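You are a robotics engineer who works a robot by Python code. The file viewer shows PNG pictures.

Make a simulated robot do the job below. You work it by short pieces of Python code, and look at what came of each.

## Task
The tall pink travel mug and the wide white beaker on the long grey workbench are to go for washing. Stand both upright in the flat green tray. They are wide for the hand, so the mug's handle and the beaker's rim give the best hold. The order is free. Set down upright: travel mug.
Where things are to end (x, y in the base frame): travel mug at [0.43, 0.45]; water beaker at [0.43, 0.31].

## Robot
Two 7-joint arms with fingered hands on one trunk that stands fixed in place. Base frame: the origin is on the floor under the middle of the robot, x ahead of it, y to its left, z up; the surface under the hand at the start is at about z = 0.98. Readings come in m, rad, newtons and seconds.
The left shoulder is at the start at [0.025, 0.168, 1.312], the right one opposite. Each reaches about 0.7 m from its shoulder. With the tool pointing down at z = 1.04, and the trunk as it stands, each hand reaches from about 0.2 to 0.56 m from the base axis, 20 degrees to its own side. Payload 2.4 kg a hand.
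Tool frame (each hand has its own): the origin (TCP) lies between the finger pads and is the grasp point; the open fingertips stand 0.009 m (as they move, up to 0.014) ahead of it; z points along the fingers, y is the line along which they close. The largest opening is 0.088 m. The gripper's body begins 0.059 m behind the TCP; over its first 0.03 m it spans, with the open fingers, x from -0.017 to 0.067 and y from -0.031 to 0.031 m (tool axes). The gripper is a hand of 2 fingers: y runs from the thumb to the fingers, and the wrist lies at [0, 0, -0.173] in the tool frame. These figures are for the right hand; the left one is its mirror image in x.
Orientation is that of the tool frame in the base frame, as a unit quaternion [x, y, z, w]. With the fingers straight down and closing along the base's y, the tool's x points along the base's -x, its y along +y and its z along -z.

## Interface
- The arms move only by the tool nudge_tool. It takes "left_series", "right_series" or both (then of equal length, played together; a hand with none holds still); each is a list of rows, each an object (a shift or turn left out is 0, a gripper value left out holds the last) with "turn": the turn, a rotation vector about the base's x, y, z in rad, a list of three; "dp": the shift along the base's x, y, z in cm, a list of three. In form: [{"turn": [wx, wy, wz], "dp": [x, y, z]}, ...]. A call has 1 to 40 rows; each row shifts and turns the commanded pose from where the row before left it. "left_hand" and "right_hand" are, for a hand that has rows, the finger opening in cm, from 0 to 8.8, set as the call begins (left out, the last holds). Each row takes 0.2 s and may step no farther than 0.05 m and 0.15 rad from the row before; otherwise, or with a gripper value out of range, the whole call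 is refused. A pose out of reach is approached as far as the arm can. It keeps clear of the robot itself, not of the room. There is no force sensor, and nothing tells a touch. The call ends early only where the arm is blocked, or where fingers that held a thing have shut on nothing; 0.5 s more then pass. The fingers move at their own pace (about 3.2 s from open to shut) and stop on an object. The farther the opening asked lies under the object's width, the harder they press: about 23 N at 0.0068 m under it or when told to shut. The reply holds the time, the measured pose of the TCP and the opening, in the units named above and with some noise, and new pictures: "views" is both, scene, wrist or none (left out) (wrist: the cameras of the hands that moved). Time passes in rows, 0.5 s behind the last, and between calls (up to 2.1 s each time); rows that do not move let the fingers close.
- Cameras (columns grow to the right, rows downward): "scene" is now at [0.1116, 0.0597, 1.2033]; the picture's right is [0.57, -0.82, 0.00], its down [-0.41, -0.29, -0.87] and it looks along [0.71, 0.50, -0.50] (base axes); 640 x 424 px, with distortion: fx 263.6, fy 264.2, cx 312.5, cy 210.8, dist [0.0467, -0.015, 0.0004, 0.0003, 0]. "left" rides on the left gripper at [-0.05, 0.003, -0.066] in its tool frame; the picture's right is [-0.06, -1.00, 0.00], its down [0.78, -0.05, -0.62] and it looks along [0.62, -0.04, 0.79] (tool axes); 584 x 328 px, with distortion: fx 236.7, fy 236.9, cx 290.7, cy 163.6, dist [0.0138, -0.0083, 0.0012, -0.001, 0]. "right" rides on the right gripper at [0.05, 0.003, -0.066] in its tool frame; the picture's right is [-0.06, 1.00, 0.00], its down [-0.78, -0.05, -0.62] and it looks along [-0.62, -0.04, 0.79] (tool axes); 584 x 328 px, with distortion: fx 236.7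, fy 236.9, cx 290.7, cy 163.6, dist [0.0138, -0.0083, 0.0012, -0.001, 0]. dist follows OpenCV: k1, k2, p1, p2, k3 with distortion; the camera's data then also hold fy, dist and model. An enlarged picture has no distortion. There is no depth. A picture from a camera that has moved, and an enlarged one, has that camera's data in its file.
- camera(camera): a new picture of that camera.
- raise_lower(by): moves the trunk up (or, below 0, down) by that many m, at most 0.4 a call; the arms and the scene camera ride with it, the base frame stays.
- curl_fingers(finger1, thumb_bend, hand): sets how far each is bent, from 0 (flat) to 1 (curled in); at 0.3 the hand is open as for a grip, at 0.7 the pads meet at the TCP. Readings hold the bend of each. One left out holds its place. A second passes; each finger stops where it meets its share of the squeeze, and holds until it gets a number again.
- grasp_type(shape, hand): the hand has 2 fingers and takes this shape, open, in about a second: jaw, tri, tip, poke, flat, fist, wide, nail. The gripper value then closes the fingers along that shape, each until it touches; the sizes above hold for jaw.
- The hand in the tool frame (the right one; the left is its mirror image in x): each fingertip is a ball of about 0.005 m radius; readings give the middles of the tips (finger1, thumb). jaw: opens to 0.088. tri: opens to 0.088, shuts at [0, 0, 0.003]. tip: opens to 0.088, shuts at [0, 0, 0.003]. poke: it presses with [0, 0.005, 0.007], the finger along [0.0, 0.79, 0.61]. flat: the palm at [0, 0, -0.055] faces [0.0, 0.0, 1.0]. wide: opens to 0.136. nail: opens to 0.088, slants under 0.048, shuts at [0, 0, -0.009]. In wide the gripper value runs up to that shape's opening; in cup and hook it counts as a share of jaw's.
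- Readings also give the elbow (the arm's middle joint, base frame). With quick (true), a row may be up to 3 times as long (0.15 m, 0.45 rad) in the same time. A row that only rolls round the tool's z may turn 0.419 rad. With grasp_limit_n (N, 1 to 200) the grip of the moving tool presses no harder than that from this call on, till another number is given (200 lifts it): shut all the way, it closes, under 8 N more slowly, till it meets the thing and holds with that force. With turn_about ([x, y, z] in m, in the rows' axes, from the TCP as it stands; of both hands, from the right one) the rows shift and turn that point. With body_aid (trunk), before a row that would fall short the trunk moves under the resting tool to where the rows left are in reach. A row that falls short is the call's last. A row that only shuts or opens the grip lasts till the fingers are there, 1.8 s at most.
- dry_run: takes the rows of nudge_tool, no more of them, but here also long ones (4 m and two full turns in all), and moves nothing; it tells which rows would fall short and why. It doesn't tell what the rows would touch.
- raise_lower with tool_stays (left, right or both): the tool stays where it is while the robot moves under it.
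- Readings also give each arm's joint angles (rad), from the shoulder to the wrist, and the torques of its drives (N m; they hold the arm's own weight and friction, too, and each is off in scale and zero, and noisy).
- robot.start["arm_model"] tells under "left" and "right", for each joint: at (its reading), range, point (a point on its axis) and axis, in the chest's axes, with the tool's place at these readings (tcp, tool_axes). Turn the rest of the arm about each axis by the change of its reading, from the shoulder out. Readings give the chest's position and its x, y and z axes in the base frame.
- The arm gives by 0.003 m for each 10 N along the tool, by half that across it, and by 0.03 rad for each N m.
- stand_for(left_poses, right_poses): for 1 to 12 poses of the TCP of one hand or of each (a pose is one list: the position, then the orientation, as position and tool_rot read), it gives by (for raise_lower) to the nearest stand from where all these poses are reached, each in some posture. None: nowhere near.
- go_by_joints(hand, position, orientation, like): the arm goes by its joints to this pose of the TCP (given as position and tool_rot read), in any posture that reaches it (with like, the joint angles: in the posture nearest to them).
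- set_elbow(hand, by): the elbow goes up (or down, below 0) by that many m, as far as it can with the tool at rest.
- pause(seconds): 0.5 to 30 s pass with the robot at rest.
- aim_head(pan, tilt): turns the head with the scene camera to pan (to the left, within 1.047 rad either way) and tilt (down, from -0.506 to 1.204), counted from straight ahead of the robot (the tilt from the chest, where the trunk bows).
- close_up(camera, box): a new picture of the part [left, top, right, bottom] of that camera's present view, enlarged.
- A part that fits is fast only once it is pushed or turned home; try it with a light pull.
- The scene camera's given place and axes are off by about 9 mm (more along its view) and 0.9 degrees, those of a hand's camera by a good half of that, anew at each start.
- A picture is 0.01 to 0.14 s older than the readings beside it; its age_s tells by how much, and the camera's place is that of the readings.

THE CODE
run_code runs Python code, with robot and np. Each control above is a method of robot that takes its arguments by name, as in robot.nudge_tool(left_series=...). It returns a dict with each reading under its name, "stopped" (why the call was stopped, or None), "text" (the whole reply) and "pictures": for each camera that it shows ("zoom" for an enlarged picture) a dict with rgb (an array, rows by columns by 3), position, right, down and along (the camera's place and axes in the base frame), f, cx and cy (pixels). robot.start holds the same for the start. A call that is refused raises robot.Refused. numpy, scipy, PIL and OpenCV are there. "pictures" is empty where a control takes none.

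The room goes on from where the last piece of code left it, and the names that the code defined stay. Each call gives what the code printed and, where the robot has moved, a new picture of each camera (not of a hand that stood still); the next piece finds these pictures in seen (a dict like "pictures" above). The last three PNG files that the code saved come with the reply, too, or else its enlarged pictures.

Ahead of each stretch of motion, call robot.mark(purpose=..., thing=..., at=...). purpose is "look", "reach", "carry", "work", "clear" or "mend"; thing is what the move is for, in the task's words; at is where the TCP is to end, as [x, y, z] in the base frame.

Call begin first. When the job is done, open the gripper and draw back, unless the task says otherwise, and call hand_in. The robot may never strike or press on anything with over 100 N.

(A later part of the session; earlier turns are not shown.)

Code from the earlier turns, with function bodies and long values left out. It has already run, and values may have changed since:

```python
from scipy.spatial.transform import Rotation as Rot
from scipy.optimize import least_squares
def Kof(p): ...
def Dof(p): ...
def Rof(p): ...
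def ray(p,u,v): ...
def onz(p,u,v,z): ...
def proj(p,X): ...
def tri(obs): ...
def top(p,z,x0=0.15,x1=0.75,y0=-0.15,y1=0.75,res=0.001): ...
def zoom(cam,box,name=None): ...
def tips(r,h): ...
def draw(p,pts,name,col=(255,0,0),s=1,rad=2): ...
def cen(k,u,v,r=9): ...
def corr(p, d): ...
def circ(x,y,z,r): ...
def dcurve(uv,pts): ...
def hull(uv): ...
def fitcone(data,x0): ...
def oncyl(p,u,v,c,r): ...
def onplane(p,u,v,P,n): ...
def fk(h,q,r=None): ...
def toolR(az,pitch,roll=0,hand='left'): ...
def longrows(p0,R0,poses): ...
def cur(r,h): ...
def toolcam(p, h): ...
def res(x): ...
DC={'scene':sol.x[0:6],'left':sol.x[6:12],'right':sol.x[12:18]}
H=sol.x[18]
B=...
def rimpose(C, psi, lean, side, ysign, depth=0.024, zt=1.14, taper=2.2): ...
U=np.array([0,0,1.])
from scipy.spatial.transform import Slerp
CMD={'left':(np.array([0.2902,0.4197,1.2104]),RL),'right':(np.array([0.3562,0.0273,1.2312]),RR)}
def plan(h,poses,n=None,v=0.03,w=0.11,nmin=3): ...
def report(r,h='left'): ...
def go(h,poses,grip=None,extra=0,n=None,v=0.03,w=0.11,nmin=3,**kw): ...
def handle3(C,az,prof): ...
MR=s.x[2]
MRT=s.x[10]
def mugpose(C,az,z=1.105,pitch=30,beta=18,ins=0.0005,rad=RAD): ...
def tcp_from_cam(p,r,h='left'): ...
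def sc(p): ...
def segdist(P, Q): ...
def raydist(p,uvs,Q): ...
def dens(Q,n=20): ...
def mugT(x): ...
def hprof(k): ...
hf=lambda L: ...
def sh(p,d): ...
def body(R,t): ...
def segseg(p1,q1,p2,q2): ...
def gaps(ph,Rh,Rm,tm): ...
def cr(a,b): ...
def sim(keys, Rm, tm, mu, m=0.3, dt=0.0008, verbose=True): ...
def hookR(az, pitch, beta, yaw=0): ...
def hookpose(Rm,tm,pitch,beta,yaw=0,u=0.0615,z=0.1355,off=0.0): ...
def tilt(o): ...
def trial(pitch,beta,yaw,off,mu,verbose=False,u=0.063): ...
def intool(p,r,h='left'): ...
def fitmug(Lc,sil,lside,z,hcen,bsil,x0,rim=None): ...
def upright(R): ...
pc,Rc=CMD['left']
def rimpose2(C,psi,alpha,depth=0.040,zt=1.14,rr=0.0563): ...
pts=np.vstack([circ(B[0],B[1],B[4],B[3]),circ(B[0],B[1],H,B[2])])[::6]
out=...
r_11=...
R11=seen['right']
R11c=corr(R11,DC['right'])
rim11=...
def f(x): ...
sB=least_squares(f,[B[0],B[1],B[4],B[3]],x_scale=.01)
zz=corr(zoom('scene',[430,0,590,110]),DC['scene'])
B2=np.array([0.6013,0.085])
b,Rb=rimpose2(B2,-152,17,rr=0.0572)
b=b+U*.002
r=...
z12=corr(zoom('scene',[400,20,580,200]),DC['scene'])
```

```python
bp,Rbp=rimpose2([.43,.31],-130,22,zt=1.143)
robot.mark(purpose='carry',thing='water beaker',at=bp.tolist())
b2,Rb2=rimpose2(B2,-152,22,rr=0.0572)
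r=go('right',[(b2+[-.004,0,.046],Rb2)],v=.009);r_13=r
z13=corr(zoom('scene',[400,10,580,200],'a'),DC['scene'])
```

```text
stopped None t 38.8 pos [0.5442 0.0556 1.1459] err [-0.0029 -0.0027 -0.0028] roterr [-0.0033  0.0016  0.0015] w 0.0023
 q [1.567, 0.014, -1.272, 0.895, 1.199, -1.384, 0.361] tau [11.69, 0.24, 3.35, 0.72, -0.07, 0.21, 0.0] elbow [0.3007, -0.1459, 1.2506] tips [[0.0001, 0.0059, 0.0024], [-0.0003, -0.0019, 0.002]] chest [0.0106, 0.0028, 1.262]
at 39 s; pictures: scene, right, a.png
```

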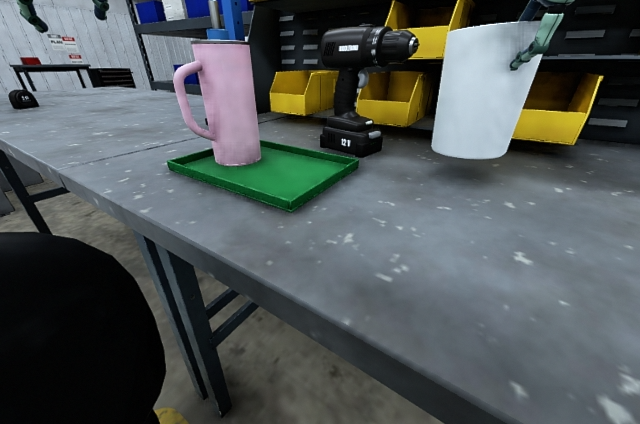

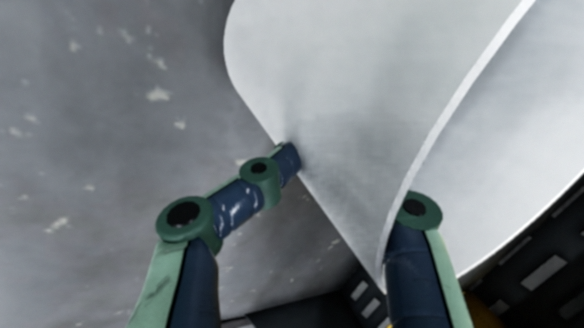

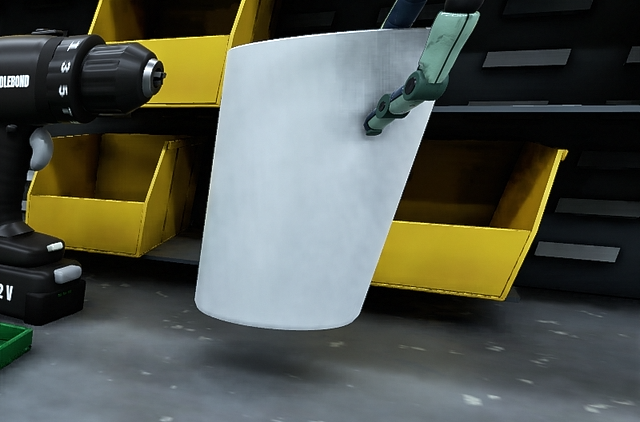

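```python
BH=B[4]-H
def bk(x):
    R=Rot.from_rotvec([x[3],x[4],0]).as_matrix()
    return circ(0,0,0,B[2])[::3]@R.T+x[:3],circ(0,0,BH,B[3])[::3]@R.T+x[:3],circ(0,0,BH,B[3]-.0007)[::3]@R.T+x[:3],R
def fitbk(z,ssil,Rc_,rim,rsil,x0):
    def f(x):
        lo,hi,mid,R=bk(x);c=sh(Rc_,x[5:8]);al=np.vstack([lo,hi])
        return np.r_[dcurve(hull(proj(z,al)),ssil),dcurve(proj(c,mid),rim)/2,dcurve(hull(proj(c,al)),rsil)/1.5,x[5:8]/.0015]
    s=least_squares(f,np.r_[x0[:5],0,0,0],x_scale=.01);lo,hi,mid,R=bk(s.x)
    print('base',s.x[:3],'axis',R[:,2],'lowest',lo[:,2].min(),'cam',s.x[5:],s.fun.round(1));return s.x
def nodist(p):
    q=dict(p);q['dist']=np.zeros(5);return q
x13=fitbk(z13,[(227,55),(211,175),(195,298),(215,318),(260,328),(300,330),(345,325),(361,308),(395,212),(420,140),(270,39),(330,32),(375,29)],nodist(corr(seen['right'],DC['right'])),[(527,2),(480,67),(440,125),(408,180),(388,225)],[(233,3),(223,45),(231,82),(265,128),(320,203),(365,266)],np.array([.59,.08,1.02,0,0]))
Rk=bk(x13)[3];pc,Rc=CMD['right'];Q=Rot.from_rotvec([0,0,np.radians(22)]).as_matrix()@upright(Rk)
bp=np.array([.43,.31,.984])+Q@(pc-x13[:3]);Rbp=Q@Rc;print(bp)
sl_=Slerp([0,1],Rot.from_matrix(np.array([Rc,Rbp])))
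way=[(np.array([.475,.075,bp[2]+.047]),sl_(.45).as_matrix()),(np.array([.415,.165,bp[2]+.047]),sl_(.8).as_matrix()),(bp+[0,-.012,.042],Rbp),(bp+U*.02,Rbp)]
rows=plan('right',way,v=.018,w=.06);print(len(rows),robot.dry_run(right_series=rows+[{'dp':[0,0,-2]},{'dp':[0,0,7]}])['text'])
p_=pc.copy();R_=Rc.copy();loc=(np.vstack(bk(x13)[:2])-pc)@Rc
for q in rows:
    p_=p_+np.array(q['dp'])/100;R_=Rot.from_rotvec(q['turn']).as_matrix()@R_;W=loc@R_.T+p_
    print(p_,'low %.3f'%W[:,2].min(),'chuck %.3f'%np.linalg.norm(W[:,:2]-[.605,.19],axis=1).min(),'mug %.3f'%(np.linalg.norm(W[:,:2]-[.431,.45],axis=1).min()-.046),'ymin foot %.3f'%W[:121,1].min())
```

```text
base [0.588  0.0837 1.0251] axis [0.0117 0.0395 0.9992] lowest 1.0229732523927082 cam [-0.0016 -0.0006  0.0003] [ 0.5  0.7  1.2 -0.7 -1.5 -0.7  0.2 -0.   0.4  1.2 -0.7 -0.8 -0.4  0.2 -0.6 -0.1  0.3  0.5  0.2  0.1 -0.   0.8  0.5 -0.4 -1.1 -0.4  0.2]
[0.402 0.266 1.106]
19 right hand would fall short: row 18, 19, 20, 21 (row 18: joint 2 at its end (1 is at the shoulder); short by 0.004 m and 0.0 rad; no clear posture reaches the last pose from here; it does with the tool turned by [0.244, 0.0, 0.07] rad about the base axes; with body_aid the robot looks for a place from which the rows are in reach)
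right fingertips at the last pose, as now bent (base frame): [[0.405, 0.269, 1.174], [0.4, 0.263, 1.172]]
[0.5408 0.0584 1.1492] low 1.024 chuck 0.044 mug 0.287 ymin foot 0.033
[0.526  0.0598 1.1503] low 1.025 chuck 0.046 mug 0.278 ymin foot 0.036
[0.508  0.0633 1.1516] low 1.027 chuck 0.050 mug 0.267 ymin foot 0.042
[0.4916 0.0682 1.1526] low 1.028 chuck 0.056 mug 0.256 ymin foot 0.049
[0.4774 0.0739 1.153 ] low 1.029 chuck 0.062 mug 0.245 ymin foot 0.056
[0.465  0.0814 1.153 ] low 1.029 chuck 0.068 mug 0.234 ymin foot 0.065
[0.4529 0.0929 1.153 ] low 1.029 chuck 0.073 mug 0.219 ymin foot 0.078
[0.4416 0.1074 1.153 ] low 1.029 chuck 0.078 mug 0.202 ymin foot 0.093
[0.4316 0.1238 1.153 ] low 1.030 chuck 0.085 mug 0.184 ymin foot 0.111
[0.4232 0.141  1.153 ] low 1.030 chuck 0.092 mug 0.165 ymin foot 0.129
[0.417 0.158 1.153] low 1.030 chuck 0.099 mug 0.147 ymin foot 0.147
[0.4128 0.1743 1.153 ] low 1.030 chuck 0.106 mug 0.130 ymin foot 0.164
[0.4092 0.1928 1.1527] low 1.030 chuck 0.114 mug 0.111 ymin foot 0.183
[0.4061 0.2121 1.152 ] low 1.030 chuck 0.124 mug 0.091 ymin foot 0.203
[0.4037 0.2305 1.1509] low 1.029 chuck 0.134 mug 0.072 ymin foot 0.222
[0.4023 0.2462 1.1493] low 1.027 chuck 0.143 mug 0.056 ymin foot 0.238
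[0.402  0.2575 1.1455] low 1.023 chuck 0.150 mug 0.045 ymin foot 0.250
[0.402  0.2639 1.1322] low 1.010 chuck 0.153 mug 0.038 ymin foot 0.256
[0.402 0.266 1.126] low 1.004 chuck 0.154 mug 0.036 ymin foot 0.258
at 39 s; pictures: scene
```

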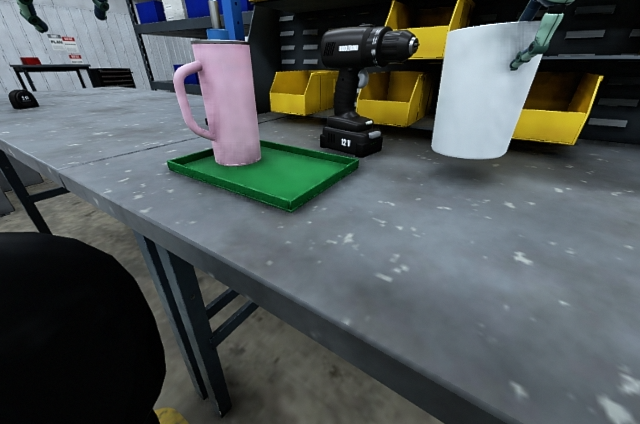

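```python
def mk(yaw):
    Q=Rot.from_rotvec([0,0,np.radians(yaw)]).as_matrix()@upright(Rk)
    bp=np.array([.43,.31,.984])+Q@(pc-x13[:3]);Rbp=Q@Rc
    sl_=Slerp([0,1],Rot.from_matrix(np.array([Rc,Rbp])))
    return bp,[(np.array([.48,.068,bp[2]+.047]),sl_(.35).as_matrix()),(np.array([bp[0]+.01,.16,bp[2]+.047]),sl_(.72).as_matrix()),(bp+[0,-.012,.042],Rbp),(bp+U*.02,Rbp)]
for yaw in(30,36,42,50,58):
    bp,way=mk(yaw);rows=plan('right',way,v=.018,w=.06)
    print(yaw,bp,len(rows),robot.dry_run(right_series=rows+[{'dp':[.3,.5,-2.2]},{'dp':[0,0,7]}])['text'].split('\nright fing')[0])
```

```text
30 [0.4084 0.2626 1.106 ] 19 right hand would fall short: row 20, 21 (row 20: joint 2 at its end (1 is at the shoulder); short by 0.024 m and 0.0 rad; no clear posture reaches the last pose from here; it does with the tool turned by [0.227, -0.14, 0.0] rad about the base axes; with body_aid the robot looks for a place from which the rows are in reach)
36 [0.4135 0.2606 1.106 ] 19 right hand would fall short: row 20, 21 (row 20: joint 2 at its end (1 is at the shoulder); short by 0.024 m and 0.0 rad; no clear posture reaches the last pose from here; it does with the tool turned by [0.227, -0.122, 0.0] rad about the base axes; with body_aid the robot looks for a place from which the rows are in reach)
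42 [0.4188 0.2591 1.106 ] 19 right hand would fall short: row 18, 19, 20, 21 (row 18: joint 2 at its end (1 is at the shoulder); short by 0.006 m and 0.0 rad; no clear posture reaches the last pose from here; it does with the tool turned by [0.244, -0.087, 0.0] rad about the base axes; with body_aid the robot looks for a place from which the rows are in reach)
50 [0.426 0.258 1.106] 19 right hand would fall short: row 17, 18, 19, 20, 21 (row 17: joint 2 at its end (1 is at the shoulder); short by 0.008 m and 0.017 rad; no clear posture reaches the last pose from here; it does with the tool turned by [0.506, -0.105, -0.017] rad about the base axes; with body_aid the robot looks for a place from which the rows are in reach)
58 [0.4332 0.258  1.106 ] 21 right hand would fall short: row 18, 19, 20, 21, 22, 23 (row 18: joint 2 at its end (1 is at the shoulder); short by 0.006 m and 0.017 rad; no clear posture reaches the last pose from here; it does with the tool turned by [0.349, -0.349, -0.175] rad about the base axes; with body_aid the robot looks for a place from which the rows are in reach)
at 39 s; pictures: scene
```

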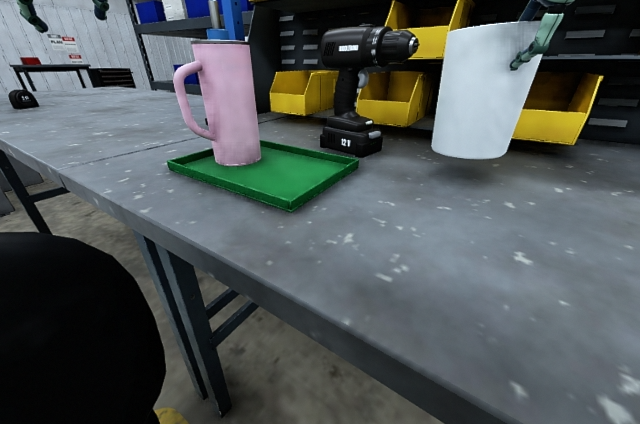

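```python
for yaw in(28,31,34):
  for sft in([0,0],[-.002,-.003],[-.003,-.005]):
    bp,way=mk(yaw);s3=np.r_[sft,0];way=way[:2]+[(p+s3,R) for p,R in way[2:]];rows=plan('right',way,v=.018,w=.06);Rbp=way[-1][1]
    outv=(U-Rbp[:,2]);outv=outv/np.linalg.norm(outv)
    print(yaw,sft,robot.dry_run(right_series=rows+[{'dp':[0,0,-1.2]}]*2+[{'dp':(outv*2).tolist()}]*4)['text'].split('\nright fing')[0][:150])
```

```text
28 [0, 0] every row is in reach
28 [-0.002, -0.003] every row is in reach
28 [-0.003, -0.005] every row is in reach
31 [0, 0] every row is in reach
31 [-0.002, -0.003] every row is in reach
31 [-0.003, -0.005] every row is in reach
34 [0, 0] every row is in reach
34 [-0.002, -0.003] every row is in reach
34 [-0.003, -0.005] every row is in reach
at 39 s; pictures: scene
```

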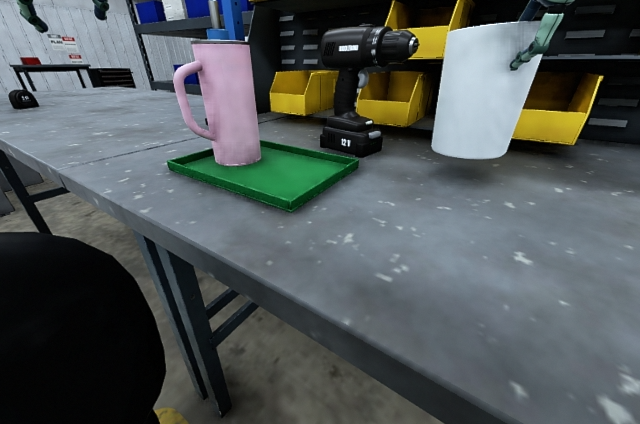

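```python
bp,way=mk(31);s3=np.array([-.001,-.001,0]);way=way[:2]+[(p+s3,R) for p,R in way[2:]]
robot.mark(purpose='carry',thing='water beaker',at=bp.tolist())
r=go('right',way,v=.018,w=.06);r_14=r
z14=corr(zoom('scene',[160,10,420,220],'a'),DC['scene'])
```

```text
stopped None t 43.0 pos [0.4078 0.2586 1.1242] err [-0.0005 -0.0026 -0.0018] roterr [-0.0006  0.0003 -0.0013] w 0.0018
 q [1.578, -0.405, -1.431, 0.848, 1.381, -1.22, 0.23] tau [9.93, 0.43, 3.56, 0.7, 0.0, 0.18, 0.03] elbow [0.2653, -0.0378, 1.2499] tips [[0.0001, 0.0059, 0.0024], [0.0001, -0.0028, 0.0014]] chest [0.0087, 0.0016, 1.2636]
at 43 s; pictures: scene, right, a.png
```

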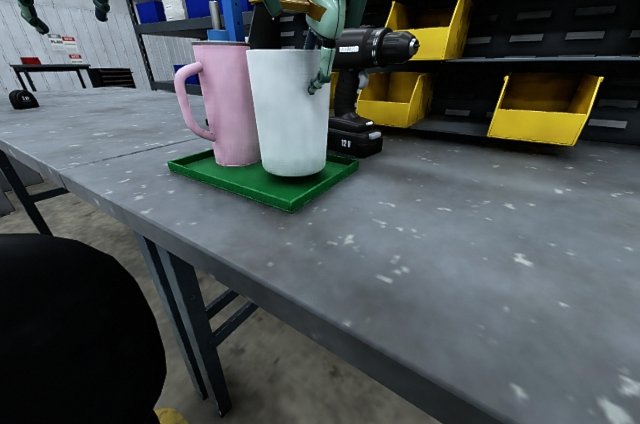

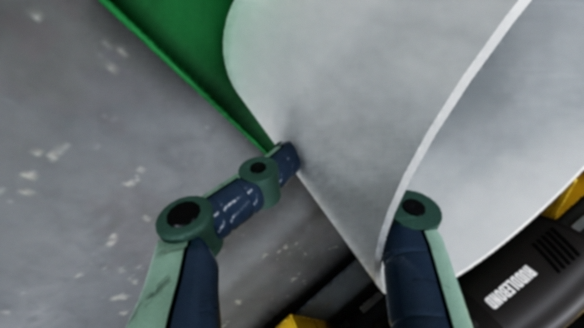

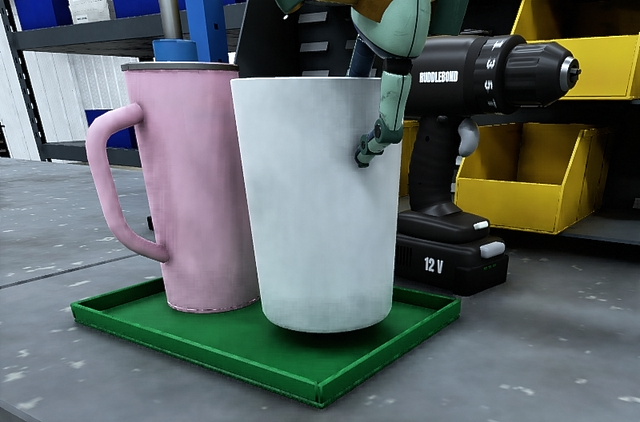

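```python
x14=fitbk(z14,[(231,82),(246,195),(262,305),(280,326),(320,333),(360,329),(385,318),(393,295),(397,215),(401,150),(270,77),(330,77)],nodist(corr(seen['right'],DC['right'])),[(524,2),(478,67),(438,125),(406,180),(386,225)],[(232,3),(222,45),(230,82),(265,128),(320,203),(365,266)],np.array([.43,.31,1.004,0,0]))
Rr=corr(seen['right'],DC['right']);print('tray wall',onz(Rr,105,0,1.0),onz(Rr,250,136,1.0))
lo=bk(x14)[0];print(lo[:,1].min())
if lo[:,1].min()>0.249 and abs(x14[0]-.43)<.008 and abs(x14[2]-1.004)<.005:
    pc,Rc=CMD['right'];pe=pc+[0,0,0.984-x14[2]-.002]
    robot.mark(purpose='carry',thing='water beaker',at=pe.tolist())
    r=go('right',[(pe,Rc)],v=.006);r_15=r
    z15=corr(zoom('scene',[160,10,420,220],'a'),DC['scene']);zoom('scene',[245,140,350,205],'b')
```

```text
base [0.4303 0.3107 1.0045] axis [ 0.0074 -0.0013  1.    ] lowest 1.0040796963962322 cam [-0.0006 -0.0017  0.0005] [ 0.5 -0.2  0.6  0.  -1.1 -0.8  0.2 -0.9  0.5  0.8 -0.7 -0.5  0.5 -0.8 -0.2  0.3  0.5  0.3  0.1 -0.2  1.1  0.6 -0.5 -0.4 -1.1  0.4]
tray wall [0.342 0.244 1.   ] [0.4621 0.2439 1.    ]
0.2591310703856494
stopped None t 44.6 pos [0.4068 0.2597 1.1044] err [-0.0015 -0.0015  0.0008] roterr [ 0.0012 -0.0006  0.0006] w 0.0018
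 q [1.531, -0.4, -1.454, 0.857, 1.349, -1.187, 0.236] tau [6.64, 0.15, 1.71, 0.28, 0.01, -0.16, 0.01] elbow [0.263, -0.0346, 1.2392] tips [[0.0001, 0.0059, 0.0024], [0.0004, -0.0013, 0.0018]] chest [0.0082, 0.0012, 1.2636]
at 45 s; pictures: scene, right, a.png, b.png
```

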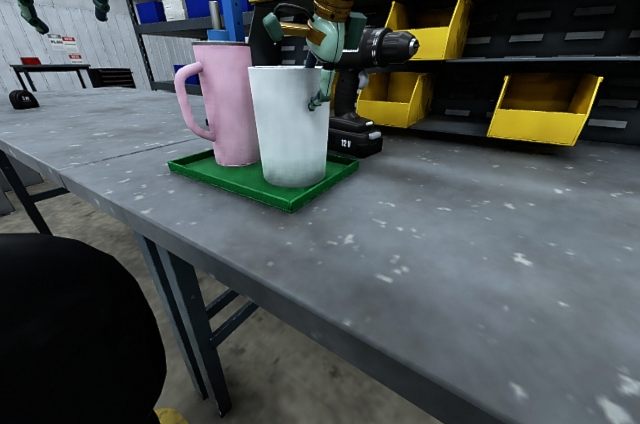

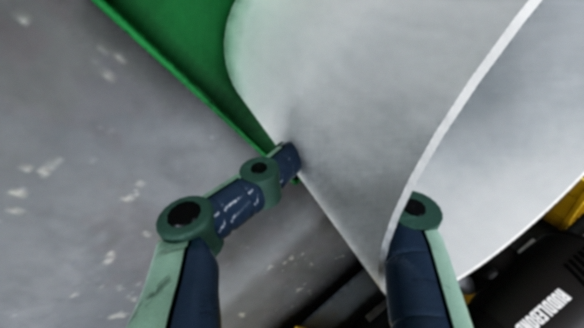

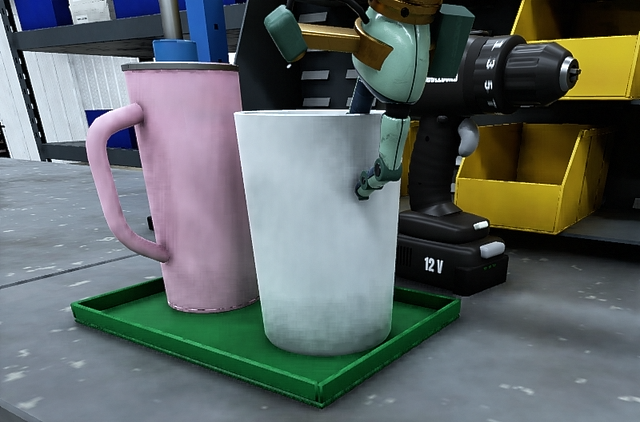

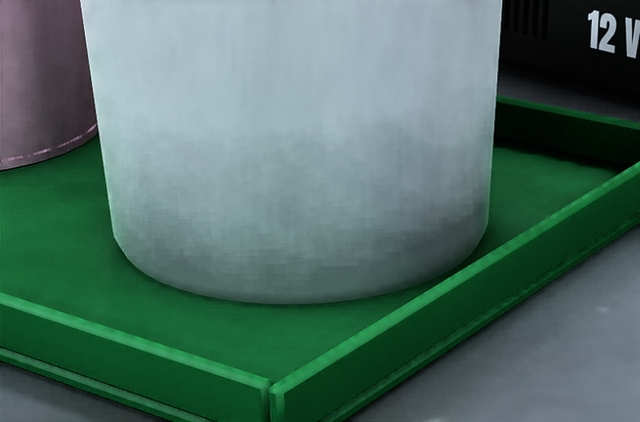

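```python
pc,Rc=CMD['right'];outv=(U-Rc[:,2]);outv/=np.linalg.norm(outv)
end=np.array([.365,.11,1.22])
way=[(pc+outv*.035,Rc),(pc+outv*.07,Rc),(end,Rot.from_rotvec([0,0,-.15]).as_matrix()@Rc)]
rows=[{'dp':[0,0,0]}]*8+plan('right',way,v=.02)
d=robot.dry_run(right_series=rows);print(d['text'])
assert 'every row is in reach' in d['text']
robot.mark(purpose='clear',thing='water beaker',at=end.tolist())
r=robot.nudge_tool(right_series=rows,right_hand=6.0);CMD['right']=way[-1];report(r,'right')
z16=corr(zoom('scene',[160,10,420,220],'a'),DC['scene'])
```

```text
every row is in reach
right fingertips at the last pose, as now bent (base frame): [[0.369, 0.114, 1.218], [0.363, 0.107, 1.216]]
stopped None t 50.8 pos [0.3672 0.11   1.2183] err [ 0.0022  0.     -0.0017] roterr [-0.0006  0.0014  0.0067] w 0.0601
 q [1.745, 0.19, -1.312, 1.719, 1.492, -1.457, 0.672] tau [8.5, 0.02, 3.74, -0.6, -0.07, 0.12, -0.04] elbow [0.296, -0.1938, 1.2982] tips [[0.0004, 0.0351, 0.0028], [0.0007, -0.0346, 0.0027]] chest [0.0093, 0.002, 1.2625]
at 51 s; pictures: scene, right, a.png
```

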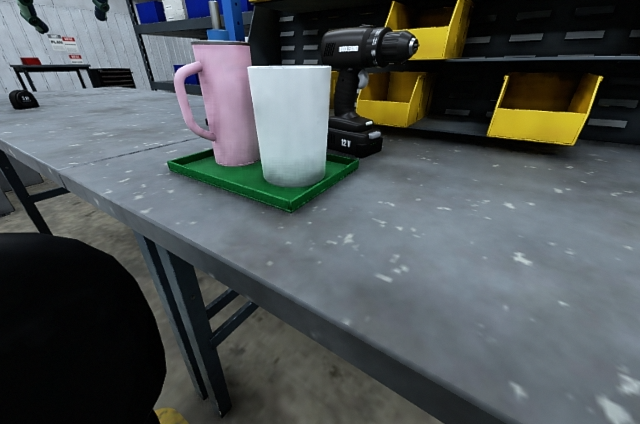

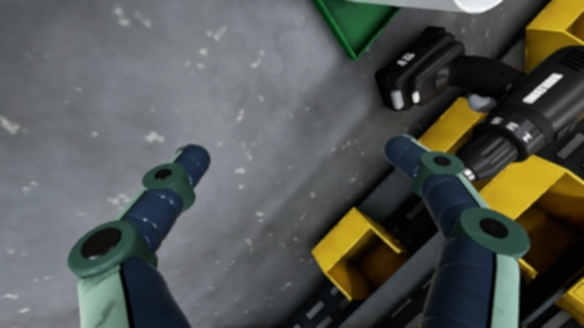

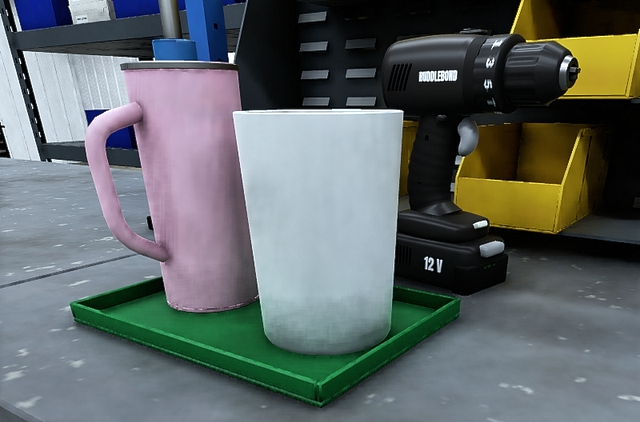

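```python
goal=np.vstack([circ(.43,.31,.984,B[2]),circ(.43,.31,.984+BH,B[3]),circ(.43,.45,.984,MR),circ(.43,.45,.984+.191,MRT)])[::5]
draw(z16,goal,'a',rad=1)
Lf=corr(robot.camera(camera='left')['pictures']['left'],DC['left']);draw(Lf,goal,'b',s=2,rad=1)
def fb(x): return dcurve(hull(proj(z16,np.vstack([circ(*x,.984,B[2]),circ(*x,.984+BH,B[3])]))),[(233,114),(249,225),(265,333),(290,350),(325,355),(365,349),(390,328),(397,215),(403,114)])
def fm(x): return np.r_[dcurve(hull(proj(z16,np.vstack([circ(*x,.984,MR),circ(*x,1.17,MR)]))),[(125,80),(146,190),(168,302),(200,312),(235,310),(238,80)]),dcurve(hull(proj(Lf,np.vstack([circ(*x,.984,MR),circ(*x,1.17,MR)]))),[(336,208),(345,230),(450,172),(500,171),(500,300)])]
print('beaker',least_squares(fb,[.43,.31],x_scale=.01).x,'mug',least_squares(fm,[.43,.45],x_scale=.01).x)
```

```text
beaker [0.4341 0.3134] mug [0.4396 0.4557]
at 51 s; pictures: a.png, b.png
```

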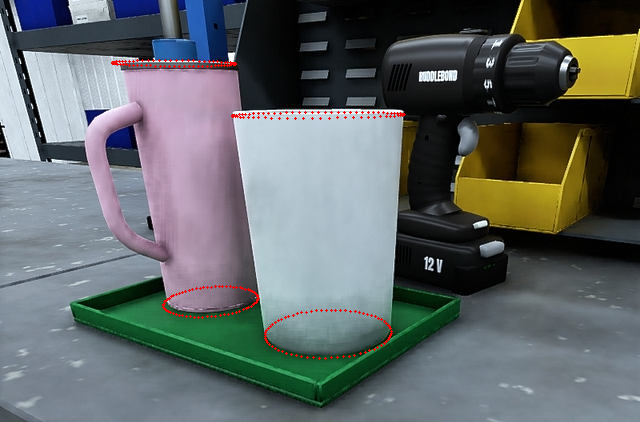

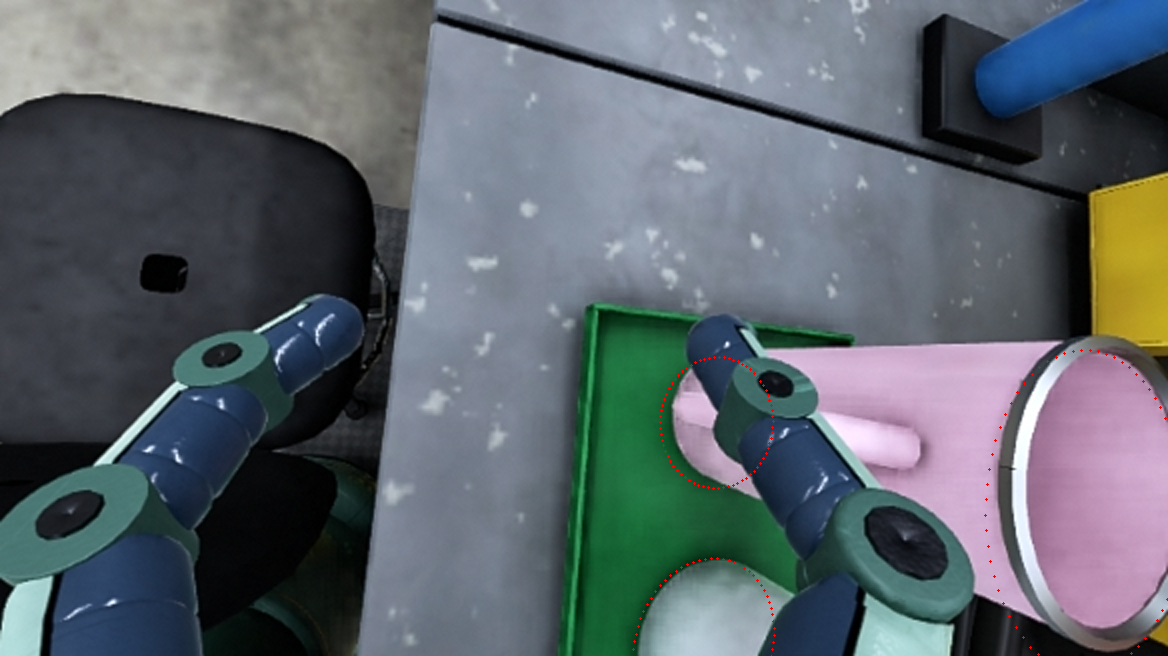

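Request:
hand_in()

```text
Handed in.
```

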